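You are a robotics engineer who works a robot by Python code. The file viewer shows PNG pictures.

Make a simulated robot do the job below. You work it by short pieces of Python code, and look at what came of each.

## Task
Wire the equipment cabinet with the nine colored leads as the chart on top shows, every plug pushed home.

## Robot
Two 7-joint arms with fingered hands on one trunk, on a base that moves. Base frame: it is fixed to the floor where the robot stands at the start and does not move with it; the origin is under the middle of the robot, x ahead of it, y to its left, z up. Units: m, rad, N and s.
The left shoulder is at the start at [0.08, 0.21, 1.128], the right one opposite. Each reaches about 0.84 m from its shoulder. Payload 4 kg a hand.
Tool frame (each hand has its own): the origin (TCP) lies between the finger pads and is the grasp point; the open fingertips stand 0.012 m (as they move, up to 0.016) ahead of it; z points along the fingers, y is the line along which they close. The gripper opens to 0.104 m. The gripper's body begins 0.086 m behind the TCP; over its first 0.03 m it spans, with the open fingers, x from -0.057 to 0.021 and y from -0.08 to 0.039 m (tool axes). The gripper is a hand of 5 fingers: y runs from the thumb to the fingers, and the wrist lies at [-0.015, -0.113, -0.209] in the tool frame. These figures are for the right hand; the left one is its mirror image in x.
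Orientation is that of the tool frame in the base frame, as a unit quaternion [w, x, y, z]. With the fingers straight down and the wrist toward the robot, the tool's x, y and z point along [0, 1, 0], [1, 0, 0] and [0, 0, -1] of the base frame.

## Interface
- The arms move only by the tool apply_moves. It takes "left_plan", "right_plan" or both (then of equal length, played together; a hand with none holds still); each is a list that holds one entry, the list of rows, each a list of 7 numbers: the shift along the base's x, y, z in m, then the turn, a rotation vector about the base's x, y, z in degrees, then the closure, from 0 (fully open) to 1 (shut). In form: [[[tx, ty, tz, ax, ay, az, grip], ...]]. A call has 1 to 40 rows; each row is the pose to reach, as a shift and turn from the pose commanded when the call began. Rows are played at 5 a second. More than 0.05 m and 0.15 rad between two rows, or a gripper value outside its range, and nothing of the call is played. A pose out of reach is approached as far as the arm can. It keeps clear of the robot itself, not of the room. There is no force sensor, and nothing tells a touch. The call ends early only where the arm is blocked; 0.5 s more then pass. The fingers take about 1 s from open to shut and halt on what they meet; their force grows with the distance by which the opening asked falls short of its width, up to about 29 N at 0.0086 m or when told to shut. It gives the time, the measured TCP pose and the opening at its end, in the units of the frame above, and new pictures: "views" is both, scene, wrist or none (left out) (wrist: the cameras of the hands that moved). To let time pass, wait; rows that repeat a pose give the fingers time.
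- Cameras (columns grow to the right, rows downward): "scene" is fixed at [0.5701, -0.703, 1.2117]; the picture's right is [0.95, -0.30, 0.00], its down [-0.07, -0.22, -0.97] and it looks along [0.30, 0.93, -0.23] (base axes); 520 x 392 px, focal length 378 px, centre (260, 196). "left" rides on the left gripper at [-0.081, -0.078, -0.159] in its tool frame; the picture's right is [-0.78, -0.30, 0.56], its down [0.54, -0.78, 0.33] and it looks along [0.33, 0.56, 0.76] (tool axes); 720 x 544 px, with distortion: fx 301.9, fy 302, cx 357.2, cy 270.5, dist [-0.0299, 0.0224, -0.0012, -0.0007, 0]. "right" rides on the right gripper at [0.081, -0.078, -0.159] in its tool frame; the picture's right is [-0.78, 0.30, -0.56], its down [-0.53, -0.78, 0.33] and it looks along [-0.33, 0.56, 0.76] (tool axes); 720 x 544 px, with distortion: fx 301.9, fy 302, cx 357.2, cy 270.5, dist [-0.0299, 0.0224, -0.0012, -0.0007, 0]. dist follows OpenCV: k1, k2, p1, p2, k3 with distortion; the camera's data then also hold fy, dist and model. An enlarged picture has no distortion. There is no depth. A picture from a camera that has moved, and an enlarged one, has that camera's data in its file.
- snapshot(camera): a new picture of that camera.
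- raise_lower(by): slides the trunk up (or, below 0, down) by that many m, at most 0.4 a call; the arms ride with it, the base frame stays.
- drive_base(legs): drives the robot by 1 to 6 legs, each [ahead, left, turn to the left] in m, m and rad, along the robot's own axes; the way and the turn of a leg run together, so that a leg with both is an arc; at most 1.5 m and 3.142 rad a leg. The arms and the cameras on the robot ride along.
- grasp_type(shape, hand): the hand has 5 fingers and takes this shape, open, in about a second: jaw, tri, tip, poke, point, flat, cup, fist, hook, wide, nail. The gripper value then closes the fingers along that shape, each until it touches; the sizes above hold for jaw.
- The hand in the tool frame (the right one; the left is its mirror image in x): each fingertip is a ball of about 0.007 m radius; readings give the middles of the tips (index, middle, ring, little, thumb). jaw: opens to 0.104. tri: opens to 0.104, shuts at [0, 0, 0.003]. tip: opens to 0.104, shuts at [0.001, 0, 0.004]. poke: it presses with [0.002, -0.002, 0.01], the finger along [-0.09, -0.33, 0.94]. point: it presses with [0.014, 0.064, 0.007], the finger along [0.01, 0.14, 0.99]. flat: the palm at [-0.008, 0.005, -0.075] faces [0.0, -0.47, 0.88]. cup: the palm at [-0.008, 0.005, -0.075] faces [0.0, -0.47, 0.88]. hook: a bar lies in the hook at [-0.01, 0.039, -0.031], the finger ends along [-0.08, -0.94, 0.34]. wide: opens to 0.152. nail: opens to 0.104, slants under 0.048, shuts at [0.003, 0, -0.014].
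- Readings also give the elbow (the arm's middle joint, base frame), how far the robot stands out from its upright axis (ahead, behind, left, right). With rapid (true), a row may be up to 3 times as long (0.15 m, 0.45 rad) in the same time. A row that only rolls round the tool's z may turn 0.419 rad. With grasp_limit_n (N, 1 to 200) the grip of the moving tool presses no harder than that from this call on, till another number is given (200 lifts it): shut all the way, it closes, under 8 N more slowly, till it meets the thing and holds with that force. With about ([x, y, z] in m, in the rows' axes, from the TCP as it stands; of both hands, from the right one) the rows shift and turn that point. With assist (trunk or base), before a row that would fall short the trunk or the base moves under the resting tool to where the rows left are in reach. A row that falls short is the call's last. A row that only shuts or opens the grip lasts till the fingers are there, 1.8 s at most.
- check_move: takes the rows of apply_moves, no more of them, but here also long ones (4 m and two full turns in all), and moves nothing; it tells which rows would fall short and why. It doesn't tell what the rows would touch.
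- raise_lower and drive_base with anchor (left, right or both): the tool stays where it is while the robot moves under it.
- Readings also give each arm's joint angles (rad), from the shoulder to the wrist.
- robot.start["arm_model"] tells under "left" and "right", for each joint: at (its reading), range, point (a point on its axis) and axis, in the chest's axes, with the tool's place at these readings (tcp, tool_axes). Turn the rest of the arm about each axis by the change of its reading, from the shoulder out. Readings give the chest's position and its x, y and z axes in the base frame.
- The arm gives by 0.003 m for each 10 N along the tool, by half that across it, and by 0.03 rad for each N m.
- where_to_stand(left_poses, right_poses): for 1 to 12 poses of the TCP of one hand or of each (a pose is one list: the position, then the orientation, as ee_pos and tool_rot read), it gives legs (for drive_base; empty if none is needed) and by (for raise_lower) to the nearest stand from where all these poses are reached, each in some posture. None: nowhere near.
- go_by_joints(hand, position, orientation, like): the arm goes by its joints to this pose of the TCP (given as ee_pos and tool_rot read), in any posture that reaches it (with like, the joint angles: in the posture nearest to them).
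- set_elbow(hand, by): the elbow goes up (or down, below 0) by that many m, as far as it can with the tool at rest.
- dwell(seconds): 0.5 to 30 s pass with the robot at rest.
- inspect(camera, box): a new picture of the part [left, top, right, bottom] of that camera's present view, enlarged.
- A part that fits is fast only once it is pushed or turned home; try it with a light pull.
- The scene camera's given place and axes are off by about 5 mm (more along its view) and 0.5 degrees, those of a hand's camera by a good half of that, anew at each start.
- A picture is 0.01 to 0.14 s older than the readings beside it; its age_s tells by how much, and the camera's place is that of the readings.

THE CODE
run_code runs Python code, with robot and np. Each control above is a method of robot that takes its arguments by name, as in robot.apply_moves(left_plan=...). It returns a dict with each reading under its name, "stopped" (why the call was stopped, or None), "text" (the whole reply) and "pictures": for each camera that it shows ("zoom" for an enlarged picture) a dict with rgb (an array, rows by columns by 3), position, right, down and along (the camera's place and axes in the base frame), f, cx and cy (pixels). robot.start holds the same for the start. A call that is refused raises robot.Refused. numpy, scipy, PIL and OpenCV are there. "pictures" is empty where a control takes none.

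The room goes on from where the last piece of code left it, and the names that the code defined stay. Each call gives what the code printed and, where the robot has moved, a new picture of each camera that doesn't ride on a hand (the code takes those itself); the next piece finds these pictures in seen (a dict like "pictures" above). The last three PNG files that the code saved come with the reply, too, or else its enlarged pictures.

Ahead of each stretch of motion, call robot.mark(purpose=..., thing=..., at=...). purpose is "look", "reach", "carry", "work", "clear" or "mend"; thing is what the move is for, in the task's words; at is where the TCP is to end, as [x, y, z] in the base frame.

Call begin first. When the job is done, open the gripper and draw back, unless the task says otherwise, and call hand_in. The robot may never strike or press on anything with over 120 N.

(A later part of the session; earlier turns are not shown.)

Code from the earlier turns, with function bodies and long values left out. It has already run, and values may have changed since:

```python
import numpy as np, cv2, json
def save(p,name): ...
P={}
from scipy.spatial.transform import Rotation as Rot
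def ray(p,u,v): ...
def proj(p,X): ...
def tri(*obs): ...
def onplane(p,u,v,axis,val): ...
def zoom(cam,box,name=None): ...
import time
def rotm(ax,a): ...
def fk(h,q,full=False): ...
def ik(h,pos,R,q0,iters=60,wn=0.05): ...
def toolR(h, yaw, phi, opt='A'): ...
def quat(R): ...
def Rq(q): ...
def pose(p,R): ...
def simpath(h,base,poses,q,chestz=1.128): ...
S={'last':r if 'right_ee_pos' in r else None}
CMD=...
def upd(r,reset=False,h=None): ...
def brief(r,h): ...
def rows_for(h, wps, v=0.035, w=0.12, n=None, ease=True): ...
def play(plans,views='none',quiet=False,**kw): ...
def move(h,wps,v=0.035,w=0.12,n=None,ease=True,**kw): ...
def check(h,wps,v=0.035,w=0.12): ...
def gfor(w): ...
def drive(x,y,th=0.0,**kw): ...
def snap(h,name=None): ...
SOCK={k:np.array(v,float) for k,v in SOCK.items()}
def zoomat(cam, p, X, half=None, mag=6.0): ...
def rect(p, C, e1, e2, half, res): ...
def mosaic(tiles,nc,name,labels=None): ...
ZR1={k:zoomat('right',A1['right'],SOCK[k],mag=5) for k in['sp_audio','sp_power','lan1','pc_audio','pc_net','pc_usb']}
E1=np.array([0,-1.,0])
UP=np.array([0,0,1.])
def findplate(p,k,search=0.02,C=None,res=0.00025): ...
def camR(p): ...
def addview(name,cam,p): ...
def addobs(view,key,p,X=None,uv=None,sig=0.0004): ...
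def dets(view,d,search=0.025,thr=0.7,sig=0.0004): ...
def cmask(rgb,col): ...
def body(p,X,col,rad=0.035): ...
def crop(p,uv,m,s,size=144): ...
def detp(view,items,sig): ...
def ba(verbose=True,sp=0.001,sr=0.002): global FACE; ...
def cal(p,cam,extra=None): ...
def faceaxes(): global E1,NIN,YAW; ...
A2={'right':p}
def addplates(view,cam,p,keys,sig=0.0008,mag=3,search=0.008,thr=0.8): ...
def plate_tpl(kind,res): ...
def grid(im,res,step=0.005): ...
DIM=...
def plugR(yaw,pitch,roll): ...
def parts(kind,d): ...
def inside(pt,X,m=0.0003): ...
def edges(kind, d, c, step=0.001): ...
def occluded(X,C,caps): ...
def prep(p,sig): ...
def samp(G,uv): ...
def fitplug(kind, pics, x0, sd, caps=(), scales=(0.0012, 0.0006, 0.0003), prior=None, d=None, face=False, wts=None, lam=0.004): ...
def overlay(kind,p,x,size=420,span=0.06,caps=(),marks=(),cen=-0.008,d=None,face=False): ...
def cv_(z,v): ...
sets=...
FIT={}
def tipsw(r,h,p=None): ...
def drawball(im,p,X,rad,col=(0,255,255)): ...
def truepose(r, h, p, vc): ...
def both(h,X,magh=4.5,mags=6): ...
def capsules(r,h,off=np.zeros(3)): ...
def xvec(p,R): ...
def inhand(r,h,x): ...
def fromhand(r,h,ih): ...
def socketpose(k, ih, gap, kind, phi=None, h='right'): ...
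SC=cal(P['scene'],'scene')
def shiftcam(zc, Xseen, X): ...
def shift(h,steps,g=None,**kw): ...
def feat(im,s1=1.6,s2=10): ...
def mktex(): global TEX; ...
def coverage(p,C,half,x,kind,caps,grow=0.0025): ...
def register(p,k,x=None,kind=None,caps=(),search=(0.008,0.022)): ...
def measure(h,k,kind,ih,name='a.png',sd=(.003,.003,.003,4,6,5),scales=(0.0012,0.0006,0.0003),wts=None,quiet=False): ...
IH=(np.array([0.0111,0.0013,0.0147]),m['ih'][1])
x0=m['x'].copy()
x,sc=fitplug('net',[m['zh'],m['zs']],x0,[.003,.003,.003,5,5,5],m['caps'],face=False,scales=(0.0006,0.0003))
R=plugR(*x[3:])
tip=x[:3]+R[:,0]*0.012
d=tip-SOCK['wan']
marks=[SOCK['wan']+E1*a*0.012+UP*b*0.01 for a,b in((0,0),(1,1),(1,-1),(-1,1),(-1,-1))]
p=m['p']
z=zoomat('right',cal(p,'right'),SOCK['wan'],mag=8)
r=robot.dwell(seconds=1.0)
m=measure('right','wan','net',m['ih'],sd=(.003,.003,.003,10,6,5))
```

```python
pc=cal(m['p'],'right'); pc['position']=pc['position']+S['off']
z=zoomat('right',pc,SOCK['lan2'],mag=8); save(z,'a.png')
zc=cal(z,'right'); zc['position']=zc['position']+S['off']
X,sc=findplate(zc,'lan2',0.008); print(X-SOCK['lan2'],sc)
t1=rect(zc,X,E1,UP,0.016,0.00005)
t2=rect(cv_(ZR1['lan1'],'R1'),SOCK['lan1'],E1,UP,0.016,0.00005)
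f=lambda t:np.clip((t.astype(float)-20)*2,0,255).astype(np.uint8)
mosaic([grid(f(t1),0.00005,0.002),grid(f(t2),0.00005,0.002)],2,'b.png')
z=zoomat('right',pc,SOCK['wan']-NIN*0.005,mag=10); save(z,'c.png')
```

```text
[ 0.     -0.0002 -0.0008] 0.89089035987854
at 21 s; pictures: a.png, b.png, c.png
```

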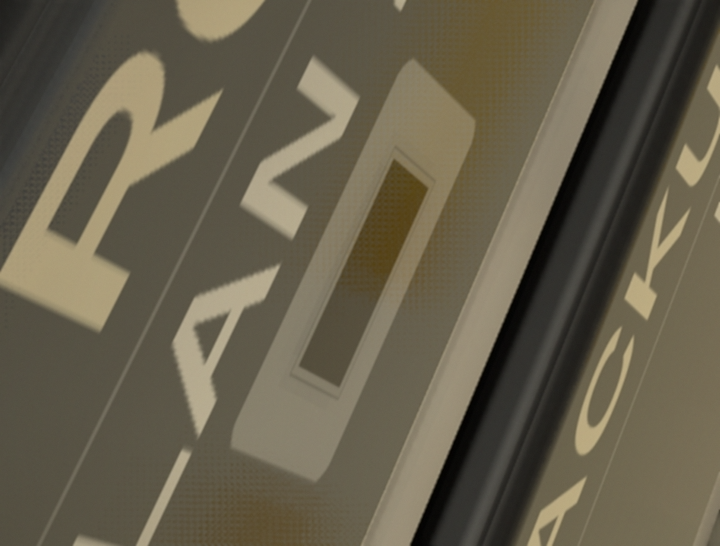

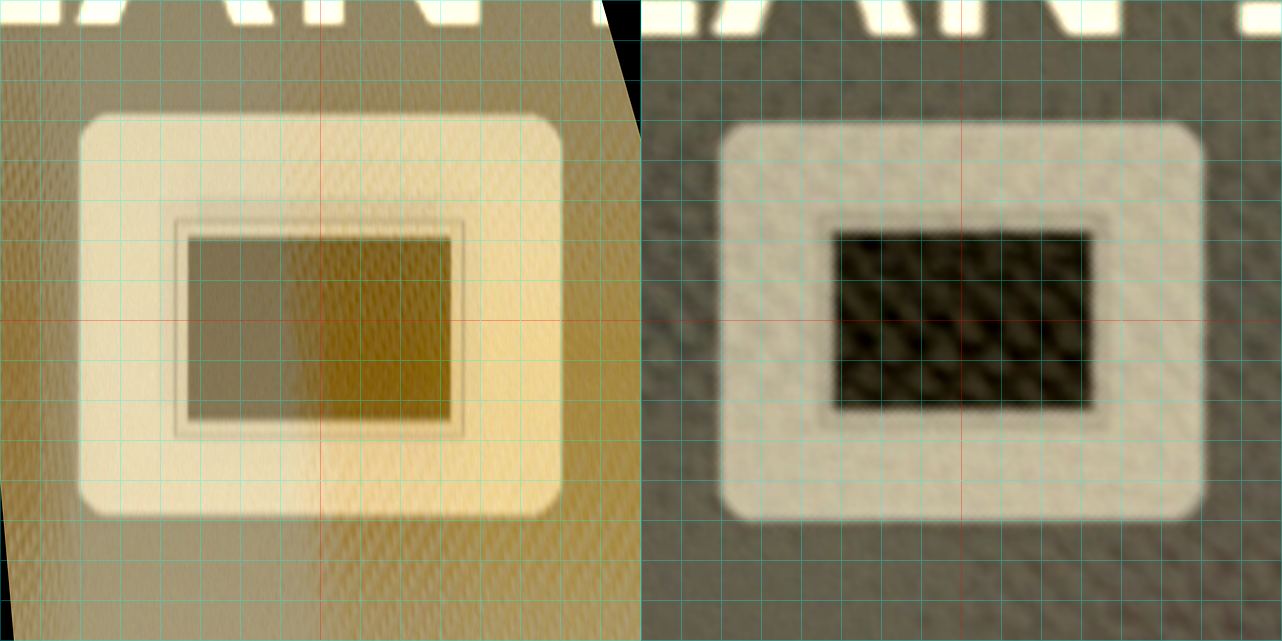

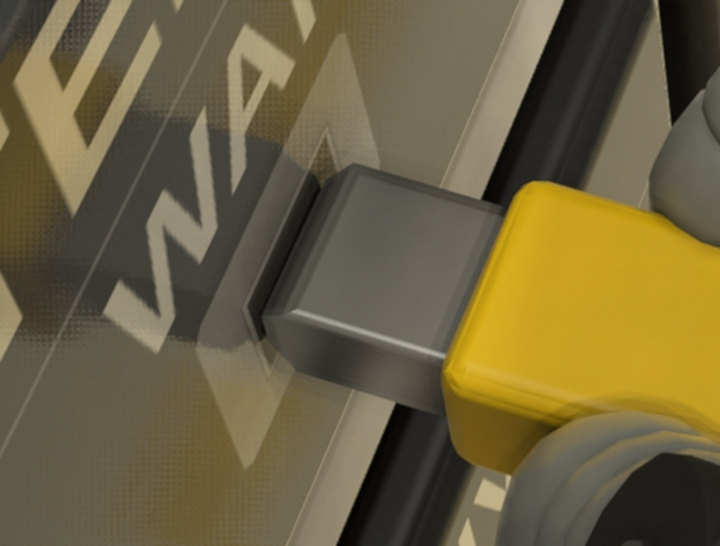

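```python
def align(h,k,kind,m,gap,n=2,ang=(1,1,1),bias=np.zeros(3),**kw):
    # turn the plug square about its tip and put the tip on the socket's axis, gap in front of the face
    x=m['x']; R=plugR(*x[3:]); tip=x[:3]+R[:,0]*DIM[kind]['l']; roll=x[5]*(1-ang[2]) if kind in('net','usb') else x[5]
    dR=plugR(x[3]+(YAW-x[3])*ang[0],x[4]*(1-ang[1]),roll)@R.T
    r=S['last']; T=np.array(r[h+'_ee_pos'])+S['off']; T2=SOCK[k]-NIN*gap+bias+dR@(T-tip); dT=T2-T; rv=np.degrees(Rot.from_matrix(dR).as_rotvec())
    lat=dT-NIN*((SOCK[k]-NIN*gap-tip)@NIN); fw=dT-lat; g=CMD[h]['g']; rows=[]
    for i in range(1,n+1):
        a=min(1,i/max(1,n-1)); b=i/n
        rows.append([float(v) for v in list(lat*a+fw*b)+list(rv*a)+[g]])
    print('align dT mm',(dT*1e3).round(1),'turn',rv.round(1))
    return play({h:rows},**kw)
robot.mark(purpose='work',thing='yellow lead plug into ROUTER WAN',at=list(CMD['right']['p']+NIN*0.014))
r=align('right','wan','net',m,0.001)
m=measure('right','wan','net',m['ih']); print(m['ih'][0])
def close(h,k,name='b.png',mag=10):
    m=S['m']; pc=cal(m['p'],h); pc['position']=pc['position']+S['off']; z=zoomat(h,pc,SOCK[k]-NIN*0.005,mag=mag); save(z,name); return z
z=close('right','wan')
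```

```text
align dT mm [ 0.8 -1.1  0.3] turn [-1.9  1.5  4.1]
right t 21.9 stopped None pos [1.0303 0.2592 0.9653] pos-cmd mm [-1.9  0.2 -1.5] rot deg [-0.42  0.07 -0.07] w 0.0159
   tips [0.0015, 0.0117, 0.0032] [0.0019, -0.0139, 0.0015] q [-0.485, 1.131, 0.754, 1.124, -1.196, -1.216, 1.374] elbow [0.6293, 0.4463, 0.9889] chest [0.3237, 0.5262, 1.1284]
   > right joints allow a turn about the tool's z of: [1.396, -3.665]
reg 0.86 shift [ 0.4  3.6 -1.4] fit 1.85 tip-socket mm: in -1.5 right -0.9 up 0.2 | shoulder in -13.5 | yaw 3.1 pitch -0.3 roll -1.3 | vs expected [-0.1  0.   1.5]
[0.0131 0.0026 0.0137]
at 22 s; pictures: scene, a.png, b.png
```

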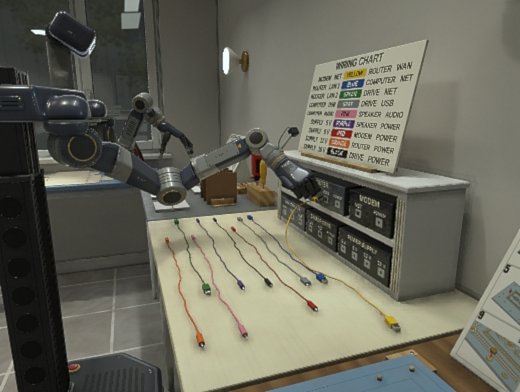

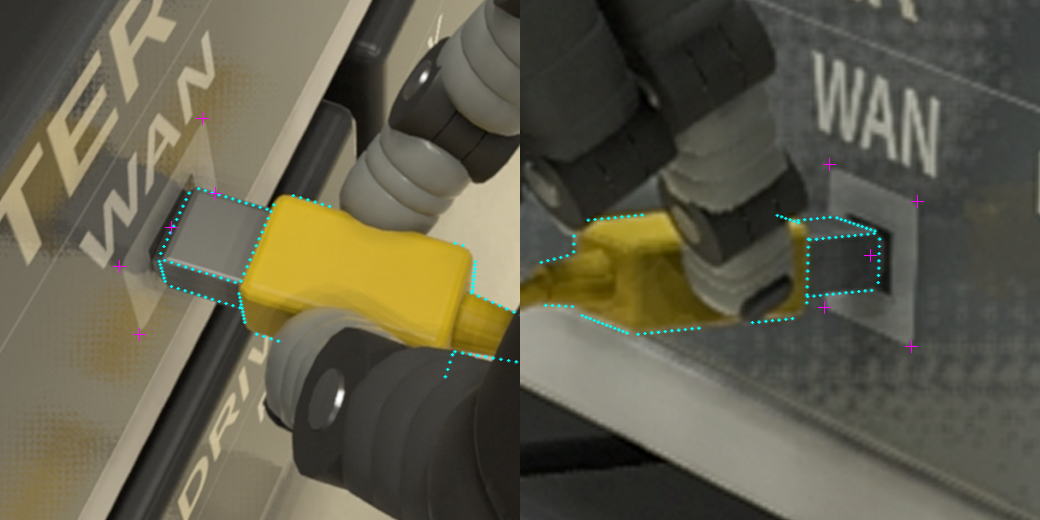

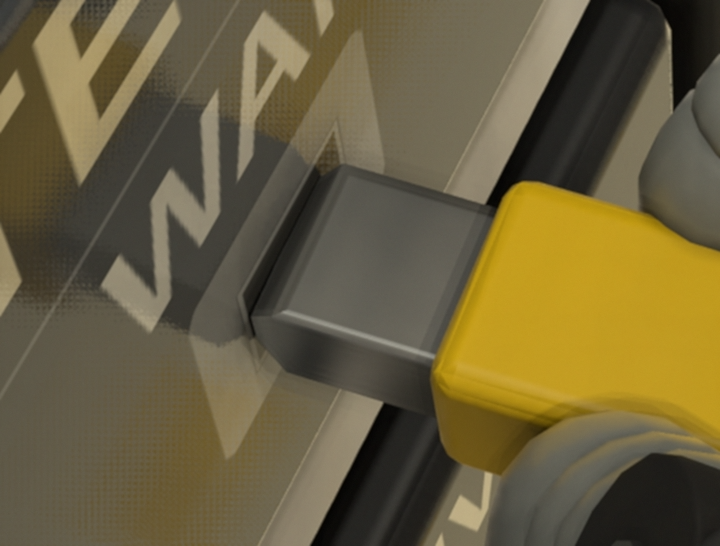

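```python
from scipy.spatial import ConvexHull
from functools import lru_cache
@lru_cache(None)
def tapered(l,w,h,c,t):
    V=[[x,sy*(w/2-tt),sz*(h/2-tt)] for x,tt in((-0.002,0),(l-c,0),(l,t)) for sy in(-1,1) for sz in(-1,1)]; V=np.array(V); H=ConvexHull(V); E=[]
    for i,s_ in enumerate(H.simplices):
        for j in H.neighbors[i]:
            if j>i and H.equations[i,:3]@H.equations[j,:3]<0.9999:
                a,b=[v for v in s_ if v in H.simplices[j]]; E.append((V[a],V[b],H.equations[i,:3],H.equations[j,:3]))
    return E
_edges0=edges
def edges(kind,d,c,step=0.001):
    if 'c' not in d: return _edges0(kind,d,c,step)
    Pp,T,W,I=_edges0(kind,dict(d,l=d['l']-d['c']*0.5),c,step); k=I!=1; Ps=[];Ts=[];Ws=[]
    for a,b,n1,n2 in tapered(d['l'],d['w'],d['h'],d['c'],d['t']):
        v=c-(a+b)/2; f1,f2=n1@v>0,n2@v>0
        w=1.0 if f1!=f2 else (0.3 if f1 and abs(n1@n2)<0.3 else 0)
        if w:
            n=max(2,int(np.linalg.norm(b-a)/step)); u=(np.arange(n)+.5)/n; Ps.append(a+u[:,None]*(b-a)); Ts.append(np.tile((b-a)/np.linalg.norm(b-a),(n,1))); Ws.append(np.full(n,w))
    P2,T2,W2=np.vstack(Ps),np.vstack(Ts),np.concatenate(Ws); v=c-P2; v/=np.linalg.norm(v,axis=1)[:,None]; ts=np.arange(0,0.04,0.0008)
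    k2=~inside(parts(kind,d)[0],P2[:,None]+ts[None,:,None]*v[:,None]).any(1)
    return np.vstack([Pp[k],P2[k2]]),np.vstack([T[k],T2[k2]]),np.r_[W[k],W2[k2]],np.r_[I[k],np.ones(k2.sum(),int)]
def fitdims(kind,data,keys,d0):
    # data: list of (pics,x,caps); alternate over the sizes
    d=dict(d0)
    for it in range(2):
        xs=[fitplug(kind,p_,x,[.002,.002,.002,3,3,3],c_,scales=(0.0004,0.0002),d=d)[0] for p_,x,c_ in data]
        G=[[prep(p,max(0.7,0.0002*p['f']/((x[:3]-p['position'])@p['along']))) for p in p_] for (p_,_,c_),x in zip(data,xs)]
        def score(dd):
            s=0
            for (p_,_,c_),x,Gs in zip(data,xs,G):
                R=plugR(*x[3:])
                for p,(gx,gy) in zip(p_,Gs):
                    Pp,T,W,I=edges(kind,dd,R.T@(p['position']-x[:3]),0.0005); Xw=Pp@R.T+x[:3]; k=~occluded(Xw,p['position'],c_); uv=proj(p,Xw); t=proj(p,Xw+1e-4*T@R.T)-uv; n=np.stack([-t[:,1],t[:,0]],1)/np.linalg.norm(t,axis=1)[:,None]
                    g=np.linalg.norm(samp(gx,uv)*n[:,:1]+samp(gy,uv)*n[:,1:],axis=1); s+=(W*np.sqrt(g+1))[k].sum()/W[k].sum()
            return s
        for key in keys:
            vals=d[key]+np.arange(-5,6)*0.0002; vals=vals[vals>0.0001]; sc=[score(dict(d,**{key:float(v)})) for v in vals]; d[key]=round(float(vals[np.argmax(sc)]),5)
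        print(d)
    return d,xs
d0=dict(DIM['net'],l=0.0136,c=0.0023,t=0.001)
data=[(sets['yellowL'],FIT['yellowL'],()),(sets['blueL'],FIT['blueL'],()),([m['zh'],m['zs']],m['x'],m['caps'])]
d,xs=fitdims('net',data,['L','W','H','w','h','l','c','t'],d0)
tl=[overlay('net',p,x,size=400,span=0.045,d=d,cen=-0.004,caps=c_) for (p_,_,c_),x in zip(data,xs) for p in p_]; mosaic(tl,3,'a.png'); print(xs)
```

```text
{'L': 0.0276, 'W': 0.0158, 'H': 0.0128, 'l': 0.0136, 'w': 0.0116, 'h': 0.0078, 'c': 0.0019, 't': 0.0012}
{'L': 0.0276, 'W': 0.0156, 'H': 0.0128, 'l': 0.0134, 'w': 0.0116, 'h': 0.0078, 'c': 0.0017, 't': 0.0012}
[array([ 0.9994,  0.4613,  0.8066, 90.2038, -0.3421,  0.0794]), array([ 0.9398,  0.664 ,  0.8063, 91.6094, -1.6218, -0.2924]), array([ 1.0495,  0.2622,  0.9604,  5.708 , -0.0998, -0.5962])]
at 22 s; pictures: a.png
```

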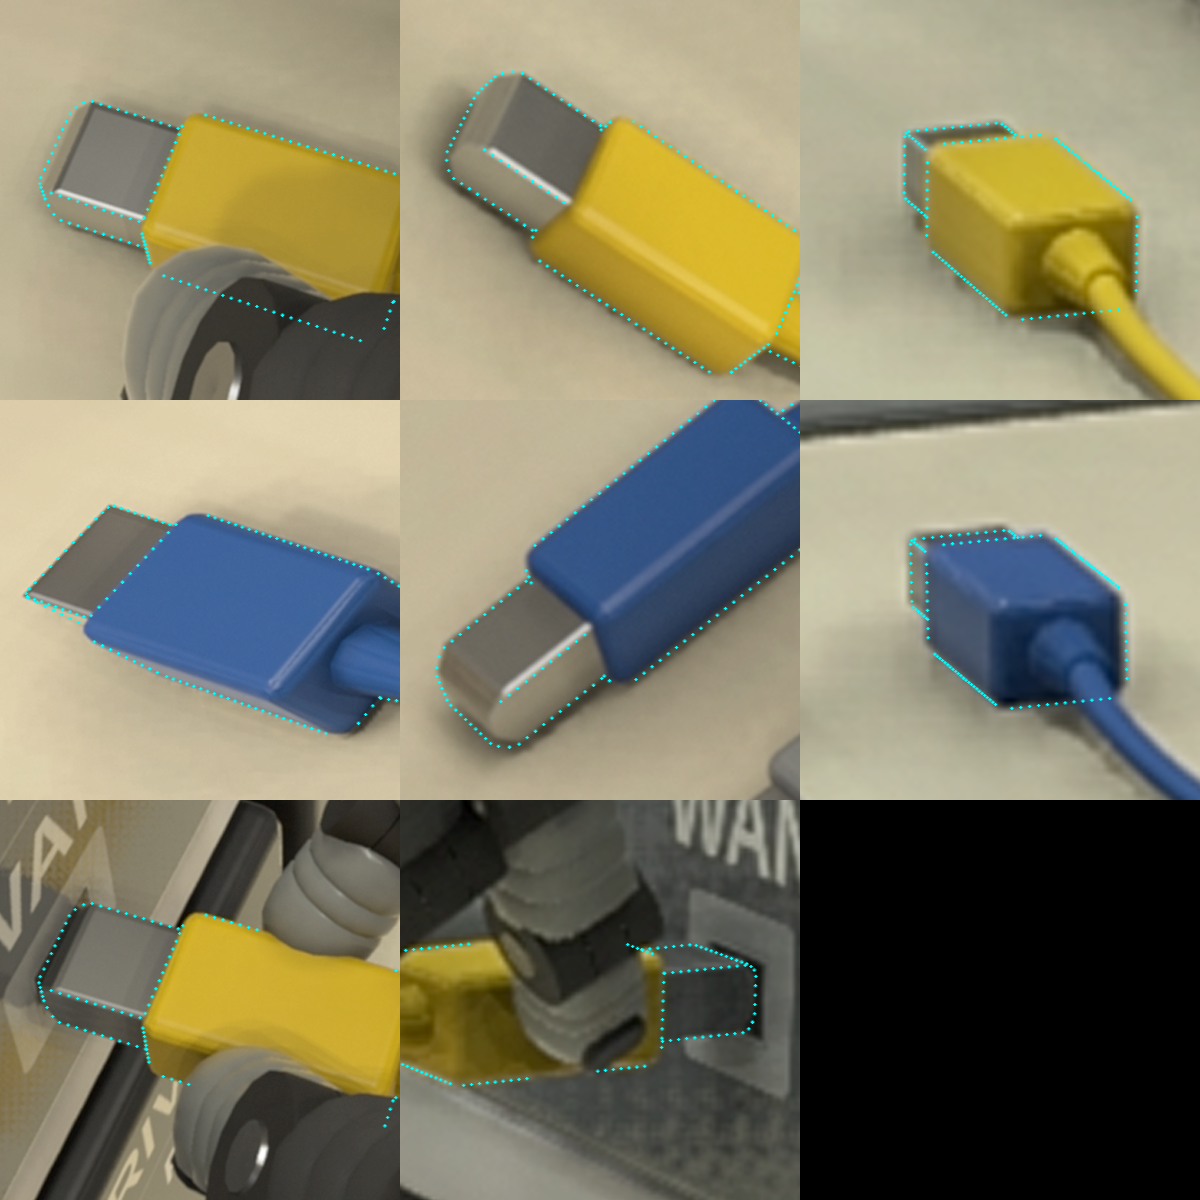

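```python
DIM['net']=dict(L=.0277,W=.0157,H=.0128,l=.0136,w=.0116,h=.0078,c=.002,t=.0012)
m=measure('right','wan','net',m['ih'],name=None)
r=align('right','wan','net',m,-0.0025,n=3,ang=(1,0,0))
m=measure('right','wan','net',m['ih']); print(m['ih'][0]); z=close('right','wan')
```

```text
reg 0.87 shift [ 0.4  3.6 -1.4] fit 1.98 tip-socket mm: in 0.1 right -1.1 up 0.5 | shoulder in -13.5 | yaw 3.4 pitch 0.1 roll -0.5 | vs expected [0.1 0.  0.2]
align dT mm [ 2.4  0.9 -0.5] turn [-0.   0.  -3.4]
right t 23.0 stopped None pos [1.0324 0.2598 0.9648] pos-cmd mm [-2.3 -0.2 -1.6] rot deg [ 0.08 -0.03 -0.1 ] w 0.016
   tips [0.0015, 0.0117, 0.0032] [0.0011, -0.0128, 0.0023] q [-0.478, 1.15, 0.74, 1.072, -1.244, -1.246, 1.463] elbow [0.63, 0.4453, 0.993] chest [0.3231, 0.5261, 1.1284]
   > right joints allow a turn about the tool's z of: [1.222, -3.665]
reg 0.77 shift [ 1.   1.2 -0.2] fit 2.00 tip-socket mm: in 0.8 right -2.3 up -0.7 | shoulder in -12.8 | yaw 5.1 pitch -1.3 roll -2.2 | vs expected [-2.   3.7 -1.5]
[ 0.011  -0.0013  0.0137]
at 24 s; pictures: scene, a.png, b.png
```

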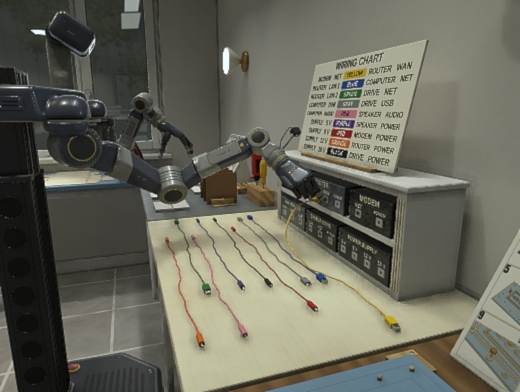

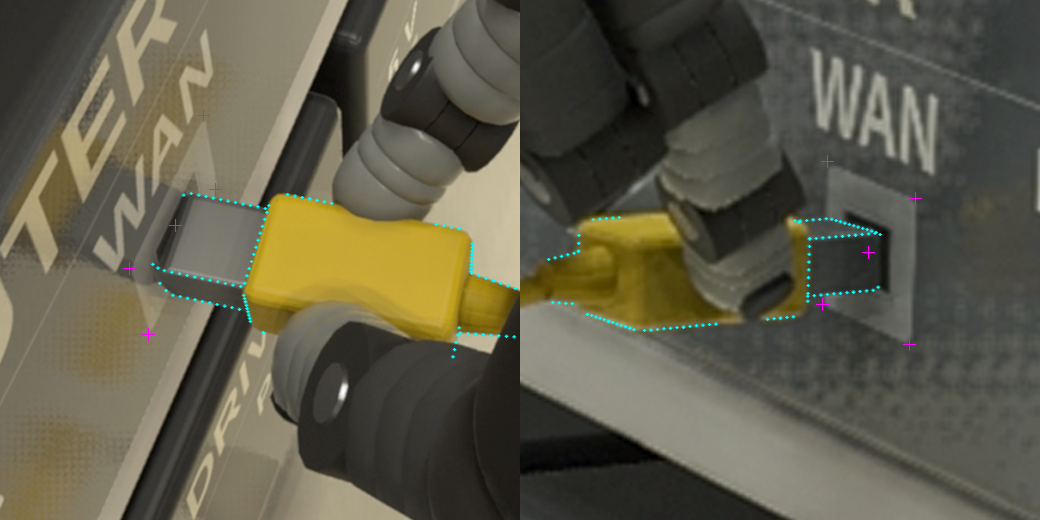

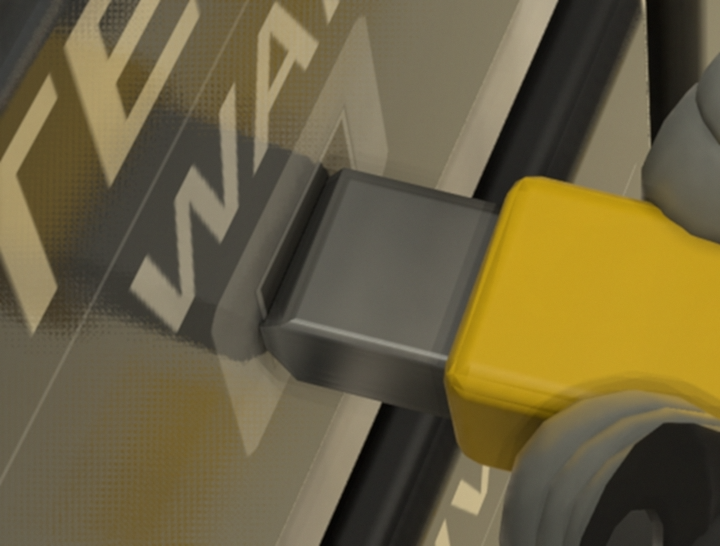

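```python
HOLE={'net':(0.0065,0.0045),'usb':(0.0065,0.0028)}
def bigov(p,k,x,kind,size=800,span=0.036,cen=0.008):
    im=overlay(kind,p,x,size=size,span=span,cen=cen); R=plugR(*x[3:]); C=x[:3]+cen*R[:,0]; s_=p['f']/((C-p['position'])@p['along']); u,v=proj(p,C)[0]; kk=size/(span*s_)
    for a,b in([HOLE[kind]] if kind in HOLE else [])+[(0.012,0.01)]:
        cs=[SOCK[k]+E1*i*a+UP*j*b for i,j in((1,1),(1,-1),(-1,-1),(-1,1),(1,1))]
        for c0,c1 in zip(cs[:-1],cs[1:]):
            for q in (proj(p,np.linspace(c0,c1,12))-[u,v])*kk+size/2: cv2.circle(im,(int(q[0]*8),int(q[1]*8)),9,(255,0,255),-1,cv2.LINE_AA,3)
    return im
zc=cal(z,'right'); zc['position']=zc['position']+S['off']
zs8=cal(zoomat('scene',SC,SOCK['wan']-NIN*0.008,mag=12),'scene')
print(z['f'],zs8['f'])
mosaic([bigov(zc,'wan',m['x'],'net'),bigov(zs8,'wan',m['x'],'net')],2,'a.png')
mosaic([bigov(m['zh'],'wan',m['x'],'net'),bigov(m['zs'],'wan',m['x'],'net')],2,'b.png')
```

```text
3008.3 4489.8
at 24 s; pictures: a.png, b.png
```

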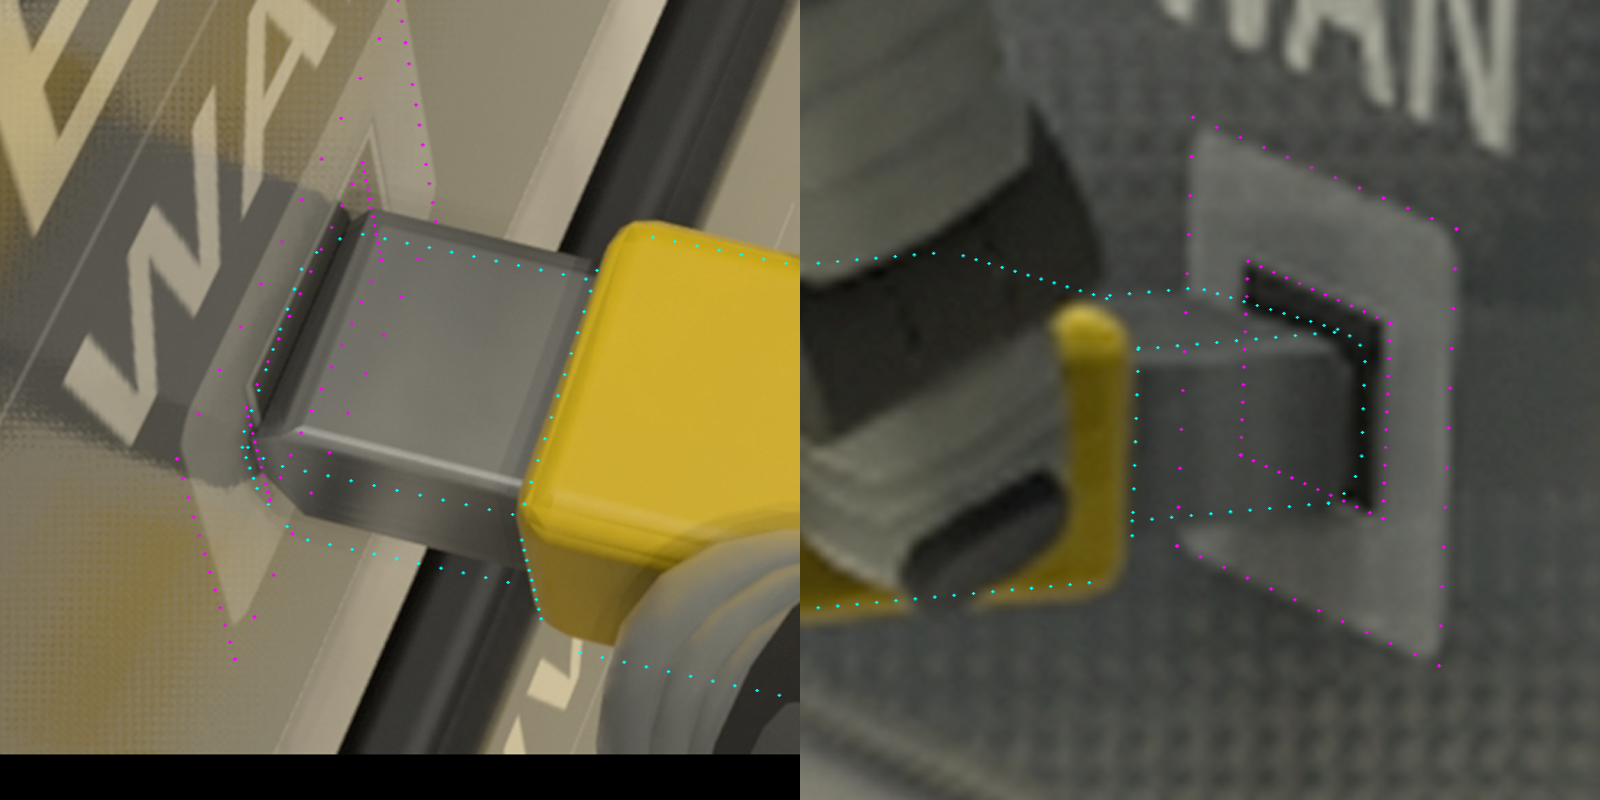

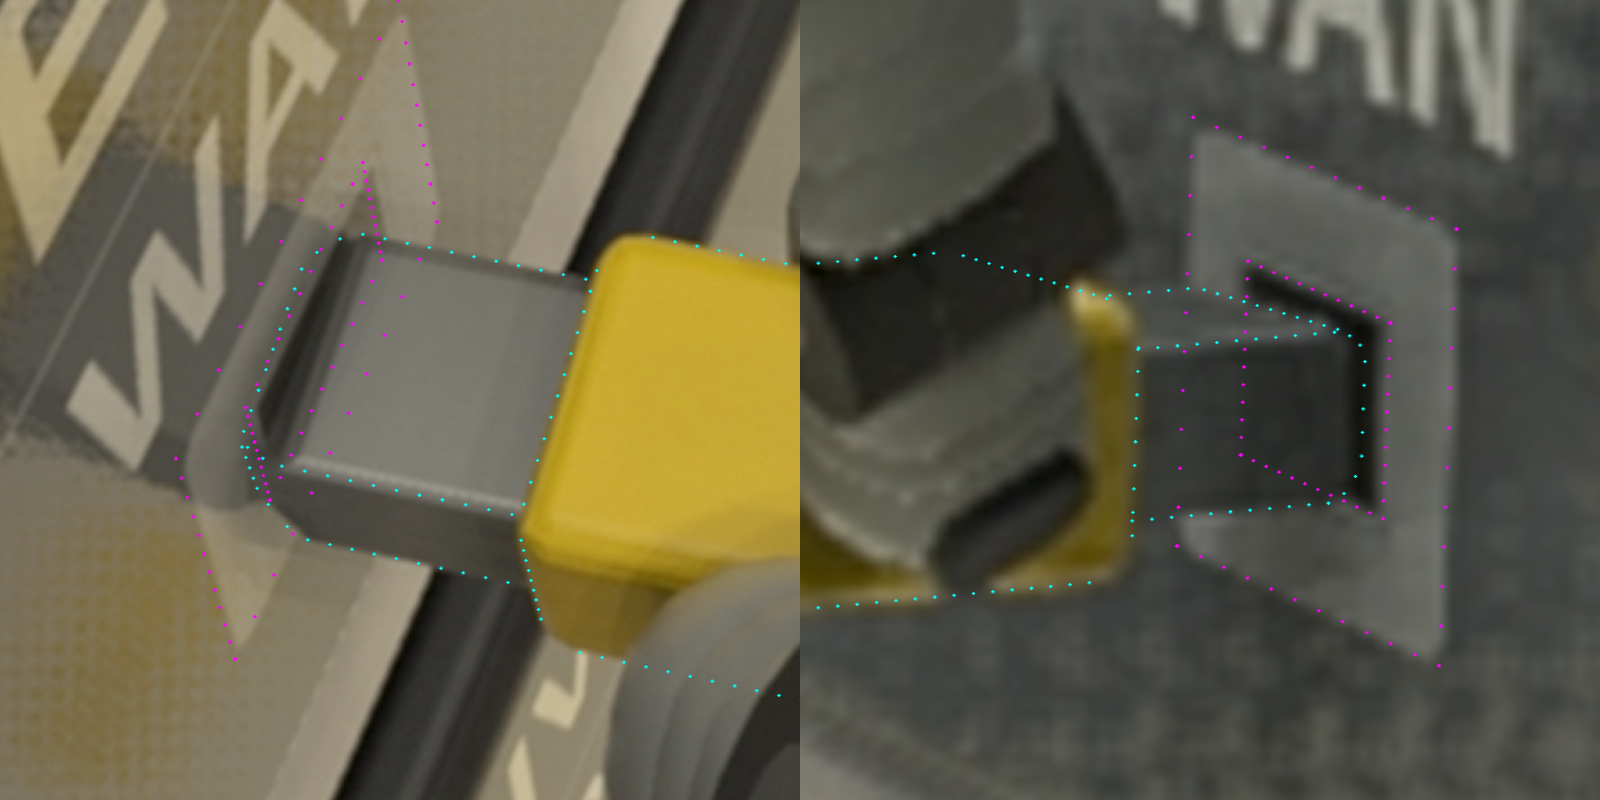

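```python
time.sleep(2)
rr=robot.snapshot(camera='right'); print({k:v for k,v in rr.items() if k!='pictures'}); print(rr['pictures']['right']['position'],m['p']['position'],z['position'])
time.sleep(1); rr=robot.snapshot(camera='right'); print(rr['pictures']['right']['position'],rr.get('clock'))
m=measure('right','wan','net',m['ih']); print(m['ih'][0])
mosaic([bigov(m['zh'],'wan',m['x'],'net'),bigov(m['zs'],'wan',m['x'],'net')],2,'b.png')
```

```text
{'stopped': None, 'text': 'taken', 'taken': ''}
[1.0024 0.3436 1.1387] [1.0018 0.3427 1.138 ] [1.0024 0.3436 1.1387]
[1.0024 0.3436 1.1387] None
reg 0.82 shift [ 0.5  2.  -0.7] fit 2.00 tip-socket mm: in 0.6 right -1.8 up -1.0 | shoulder in -13.0 | yaw 3.1 pitch -0.8 roll -0.4 | vs expected [ 0.2 -0.8  0.1]
[ 0.0111 -0.0005  0.0138]
at 24 s; pictures: a.png, b.png
```

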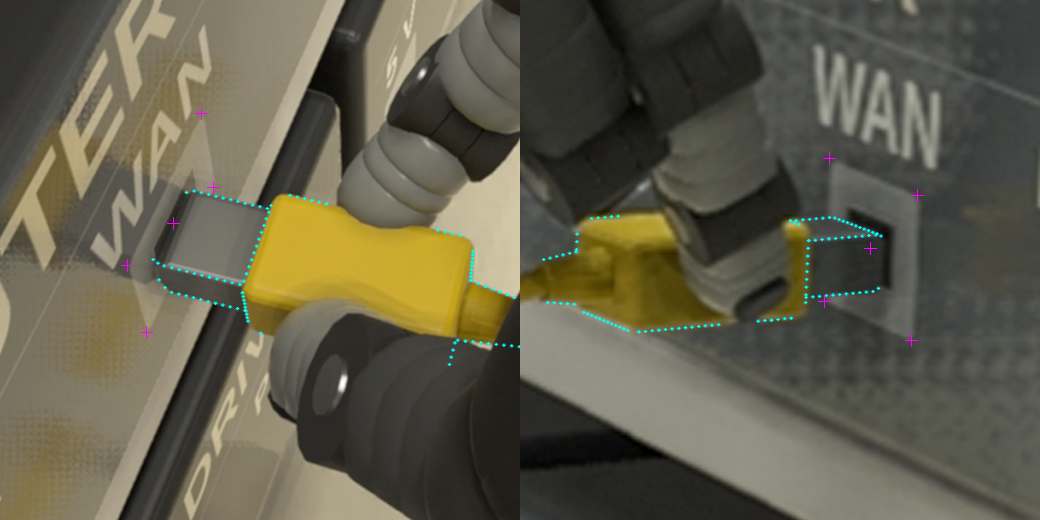

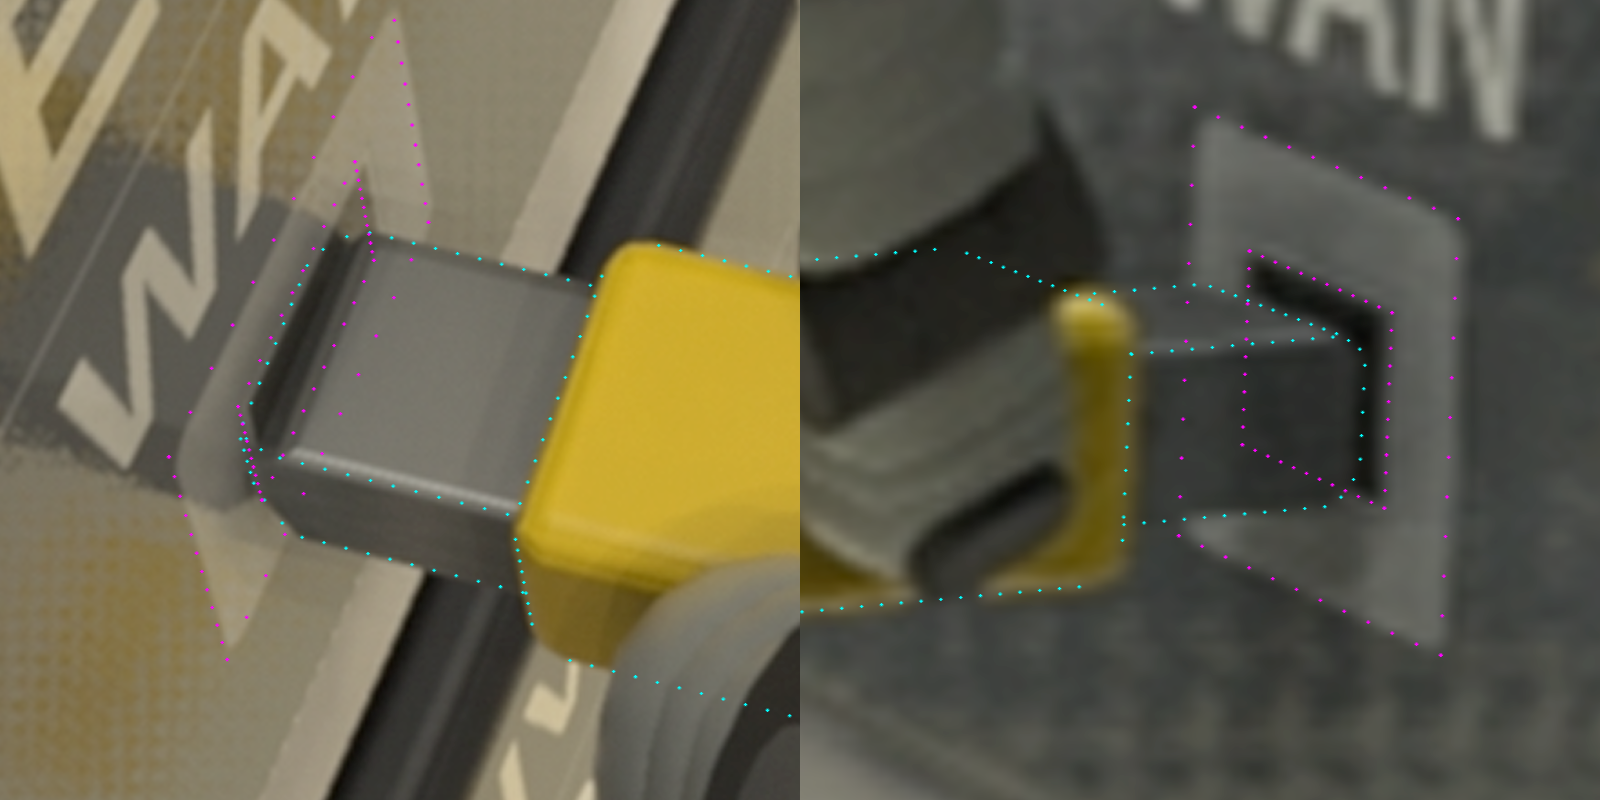

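```python
MOUNT={'right':np.array([0.081,-0.078,-0.159]),'left':np.array([-0.081,-0.078,-0.159])}
# exact nominal mounts from the start pictures
MT={}
for h in('left','right'):
    R=Rq(robot.start[h+'_tool_rot']); MT[h]=(R.T@(P[h]['position']-np.array(robot.start[h+'_ee_pos'])),R.T@camR(P[h])); print(MT[h])
def settle(h):
    # wait till the pictures stop changing; bring the last readings up to date from the camera's pose
    p=snap(h)
    for i in range(4):
        time.sleep(0.9); q=snap(h); same=np.allclose(q['position'],p['position'],atol=1e-6) and np.abs(cv2.GaussianBlur(q['rgb'].astype(np.float32)-p['rgb'],(0,0),2)[270:380,290:400]).max()<9; p=q
        if same: break
    r=dict(S['last']); R=camR(p)@MT[h][1].T; r[h+'_ee_pos']=list(p['position']-R@MT[h][0]); r[h+'_tool_rot']=quat(R); S['last']=r; return p,i
r=shift('right',[E1*0.0012+UP*0.0006,E1*0.0022+UP*0.001])
print(settle('right')[1])
m=measure('right','wan','net',m['ih']); print(m['ih'][0])
mosaic([bigov(m['zh'],'wan',m['x'],'net'),bigov(m['zs'],'wan',m['x'],'net')],2,'b.png')
```

```text
(array([-0.0806, -0.0779, -0.159 ]), array([[-0.7778,  0.5344,  0.3309],
       [-0.2967, -0.7763,  0.5562],
       [ 0.5541,  0.3345,  0.7623]]))
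(array([ 0.0817, -0.0795, -0.1607]), array([[-0.7773, -0.5344, -0.3322],
       [ 0.2968, -0.7769,  0.5553],
       [-0.5548,  0.333 ,  0.7624]]))
right t 24.4 stopped None pos [1.0338 0.2579 0.9656] pos-cmd mm [-1.   0.1 -1.8] rot deg [ 0.05 -0.03  0.01] w 0.014
   tips [0.0007, 0.0119, 0.0026] [0.0025, -0.0124, 0.0012] q [-0.473, 1.152, 0.74, 1.073, -1.239, -1.244, 1.454] elbow [0.6345, 0.4452, 0.9934] chest [0.3236, 0.5265, 1.1284]
   > right joints allow a turn about the tool's z of: [1.222, -3.665]
0
reg 0.84 shift [ 0.7  1.7 -0.5] fit 2.04 tip-socket mm: in 1.8 right 0.7 up 0.4 | shoulder in -11.7 | yaw 0.8 pitch -1.2 roll 1.2 | vs expected [ 0.1 -0.   3.3]
[ 0.0132 -0.0004  0.0111]
at 24 s; pictures: scene, a.png, b.png
```

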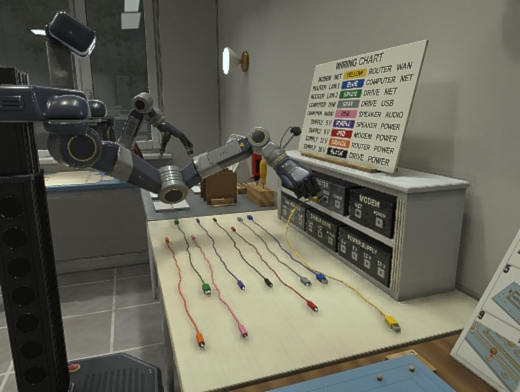

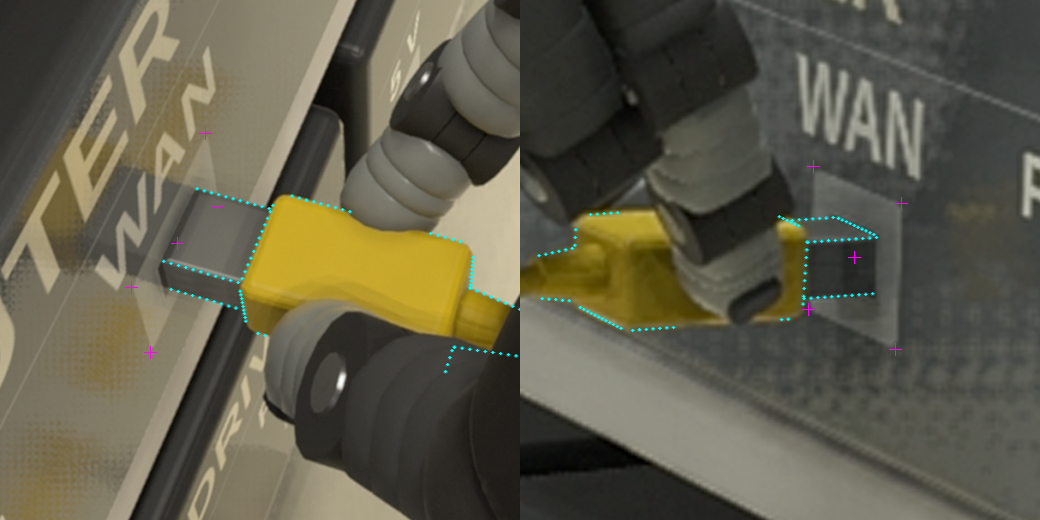

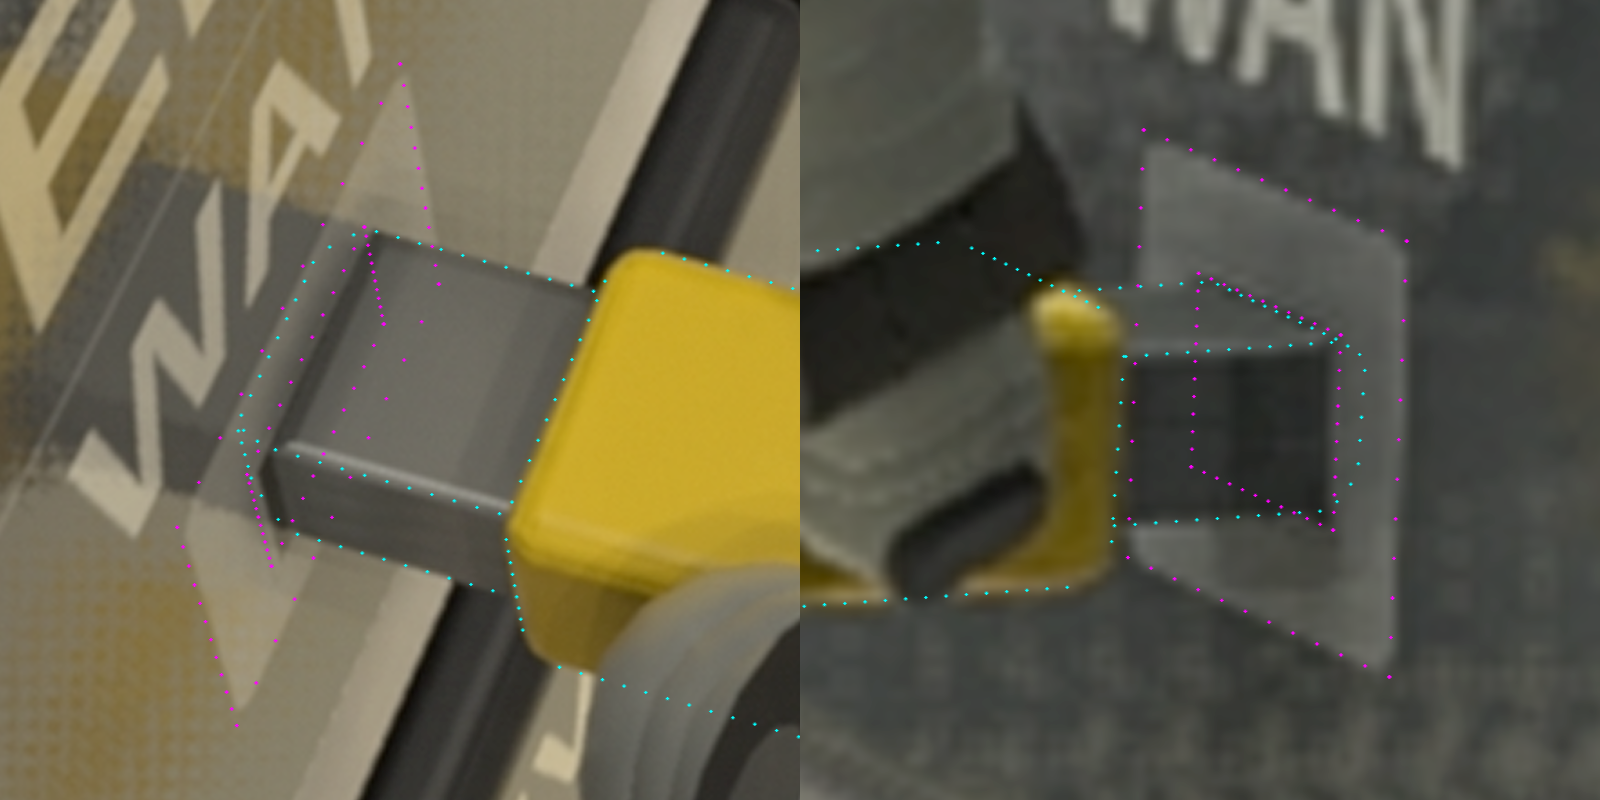

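```python
R=Rq(A2['r']['right_tool_rot']); print(R.T@(A2['right']['position']-np.array(A2['r']['right_ee_pos'])))
MT['right']=(np.array([0.0806,-0.0779,-0.159]),MT['right'][1])
r=shift('right',[NIN*0.0017,NIN*0.0034,NIN*0.005])
print(settle('right')[1])
m=measure('right','wan','net',(np.array([0.0118,0.0005,0.0138]),m['ih'][1])); print(m['ih'][0])
```

```text
[ 0.0796 -0.0794 -0.1565]
right t 25.5 stopped None pos [1.0371 0.259  0.9667] pos-cmd mm [-2.7  1.  -0.7] rot deg [ 0.08  0.11 -0.1 ] w 0.0164
   tips [0.0026, 0.0114, 0.0029] [0.0009, -0.012, 0.0021] q [-0.463, 1.162, 0.737, 1.047, -1.244, -1.243, 1.466] elbow [0.6338, 0.4427, 0.9974] chest [0.3222, 0.5255, 1.1293]
   > right joints allow a turn about the tool's z of: [1.222, -3.665]
3
reg 0.83 shift [ 0.4  1.2 -0.4] fit 2.11 tip-socket mm: in 3.9 right 0.1 up 0.2 | shoulder in -9.6 | yaw 4.2 pitch -2.7 roll 0.8 | vs expected [-1.5 -0.1  0.2]
[0.0107 0.0005 0.0127]
at 26 s; pictures: scene, a.png
```

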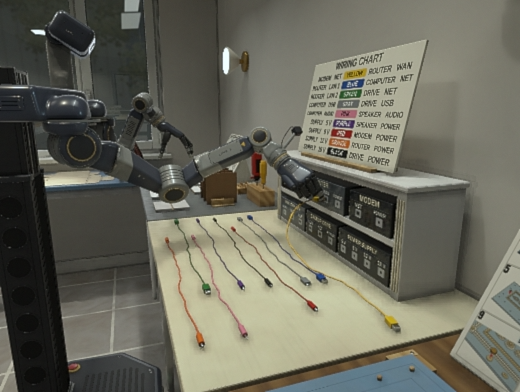

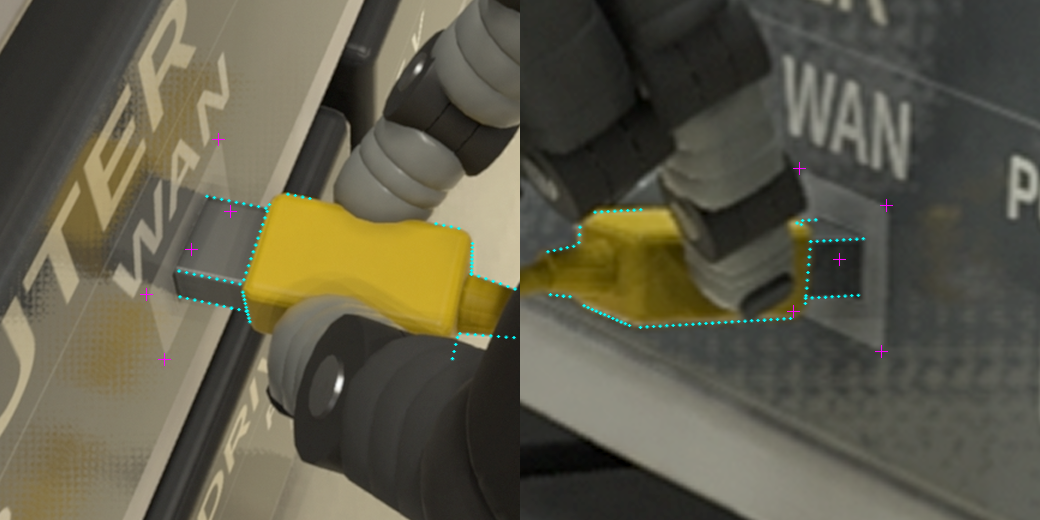

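```python
Rm=np.array([[-0.7775,-0.5344,-0.3315],[0.2967,-0.7766,0.5557],[-0.5545,0.3338,0.7624]]); U_,_,V_=np.linalg.svd(Rm); Rm=U_@V_
MT['right']=(np.array([0.081,-0.078,-0.159]),Rm)
Rl=np.array([[-0.7775,0.5344,0.3315],[-0.2967,-0.7766,0.5557],[0.5545,0.3338,0.7624]]); U_,_,V_=np.linalg.svd(Rl); MT['left']=(np.array([-0.081,-0.078,-0.159]),U_@V_)
lat=-E1*0.002-UP*0.0012
r=shift('right',[lat*0.7+NIN*0.0015,lat+NIN*0.003,lat+NIN*0.005])
print(settle('right')[1])
m=measure('right','wan','net',m['ih']); print(m['ih'][0])
```

```text
right t 26.6 stopped None pos [1.0412 0.2594 0.965 ] pos-cmd mm [-3.5 -0.8 -1.2] rot deg [-0.03  0.33 -0.14] w 0.0151
   tips [0.0015, 0.0126, 0.0028] [0.0009, -0.012, 0.0021] q [-0.452, 1.171, 0.73, 1.014, -1.253, -1.239, 1.487] elbow [0.6383, 0.4414, 0.9979] chest [0.3238, 0.5256, 1.1289]
   > right joints allow a turn about the tool's z of: [1.047, -3.491]
1
reg 0.78 shift [ 0.3  1.8 -0.7] fit 2.10 tip-socket mm: in 7.5 right -0.2 up 0.3 | shoulder in -6.1 | yaw 4.0 pitch -1.5 roll 0.8 | vs expected [ 0.5 -0.5  0. ]
[0.0111 0.0011 0.013 ]
at 27 s; pictures: scene, a.png
```

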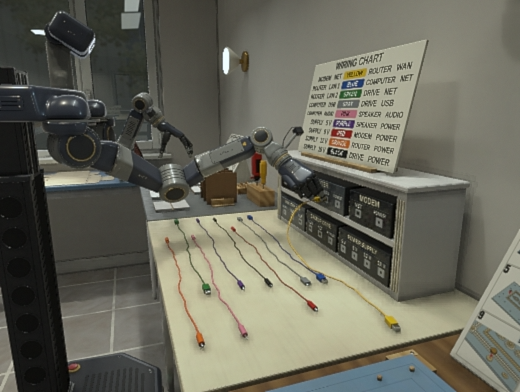

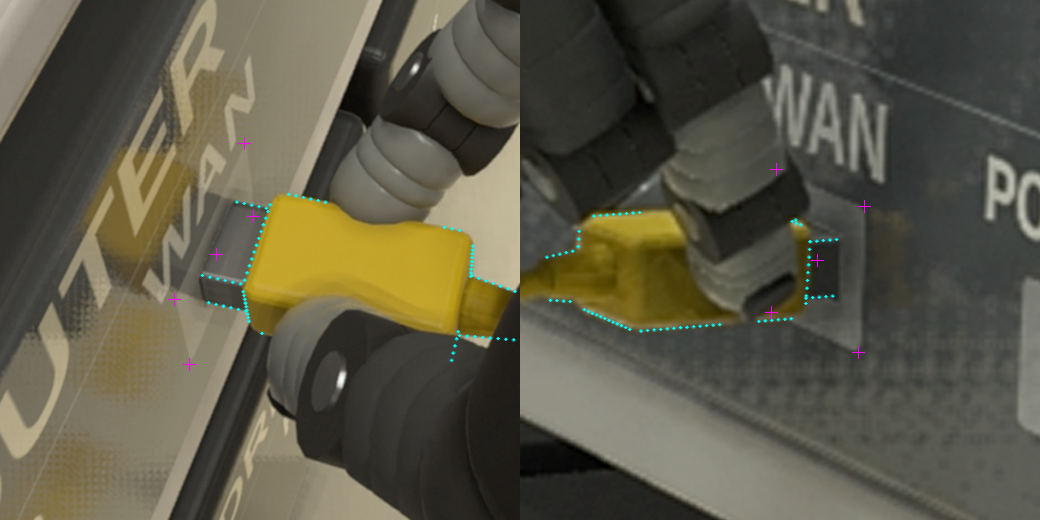

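```python
lat=-E1*0.001-UP*0.0003
r=shift('right',[lat*0.7+NIN*0.002,lat+NIN*0.004,lat+NIN*0.0062,lat+NIN*0.0085])
print(settle('right')[1])
m=measure('right','wan','net',m['ih']); print(m['ih'][0]); z=close('right','wan')
```

```text
right t 27.8 stopped None pos [1.0474 0.2613 0.9648] pos-cmd mm [-5.7 -0.2 -1.1] rot deg [ 0.22  0.22 -0.18] w 0.0151
   tips [0.0015, 0.0126, 0.0028] [-0.0006, -0.0115, 0.002] q [-0.435, 1.189, 0.724, 0.965, -1.26, -1.236, 1.515] elbow [0.6403, 0.4397, 1.0015] chest [0.3205, 0.5265, 1.1278]
   > right joints allow a turn about the tool's z of: [0.873, -3.491]
2
reg 0.61 shift [ 0.7  2.8 -1.1] fit 1.99 tip-socket mm: in 12.9 right -0.5 up 0.4 | shoulder in -0.7 | yaw 3.8 pitch -0.0 roll 0.0 | vs expected [-1.   0.1  1.1]
[0.011  0.0009 0.0116]
at 28 s; pictures: scene, a.png, b.png
```

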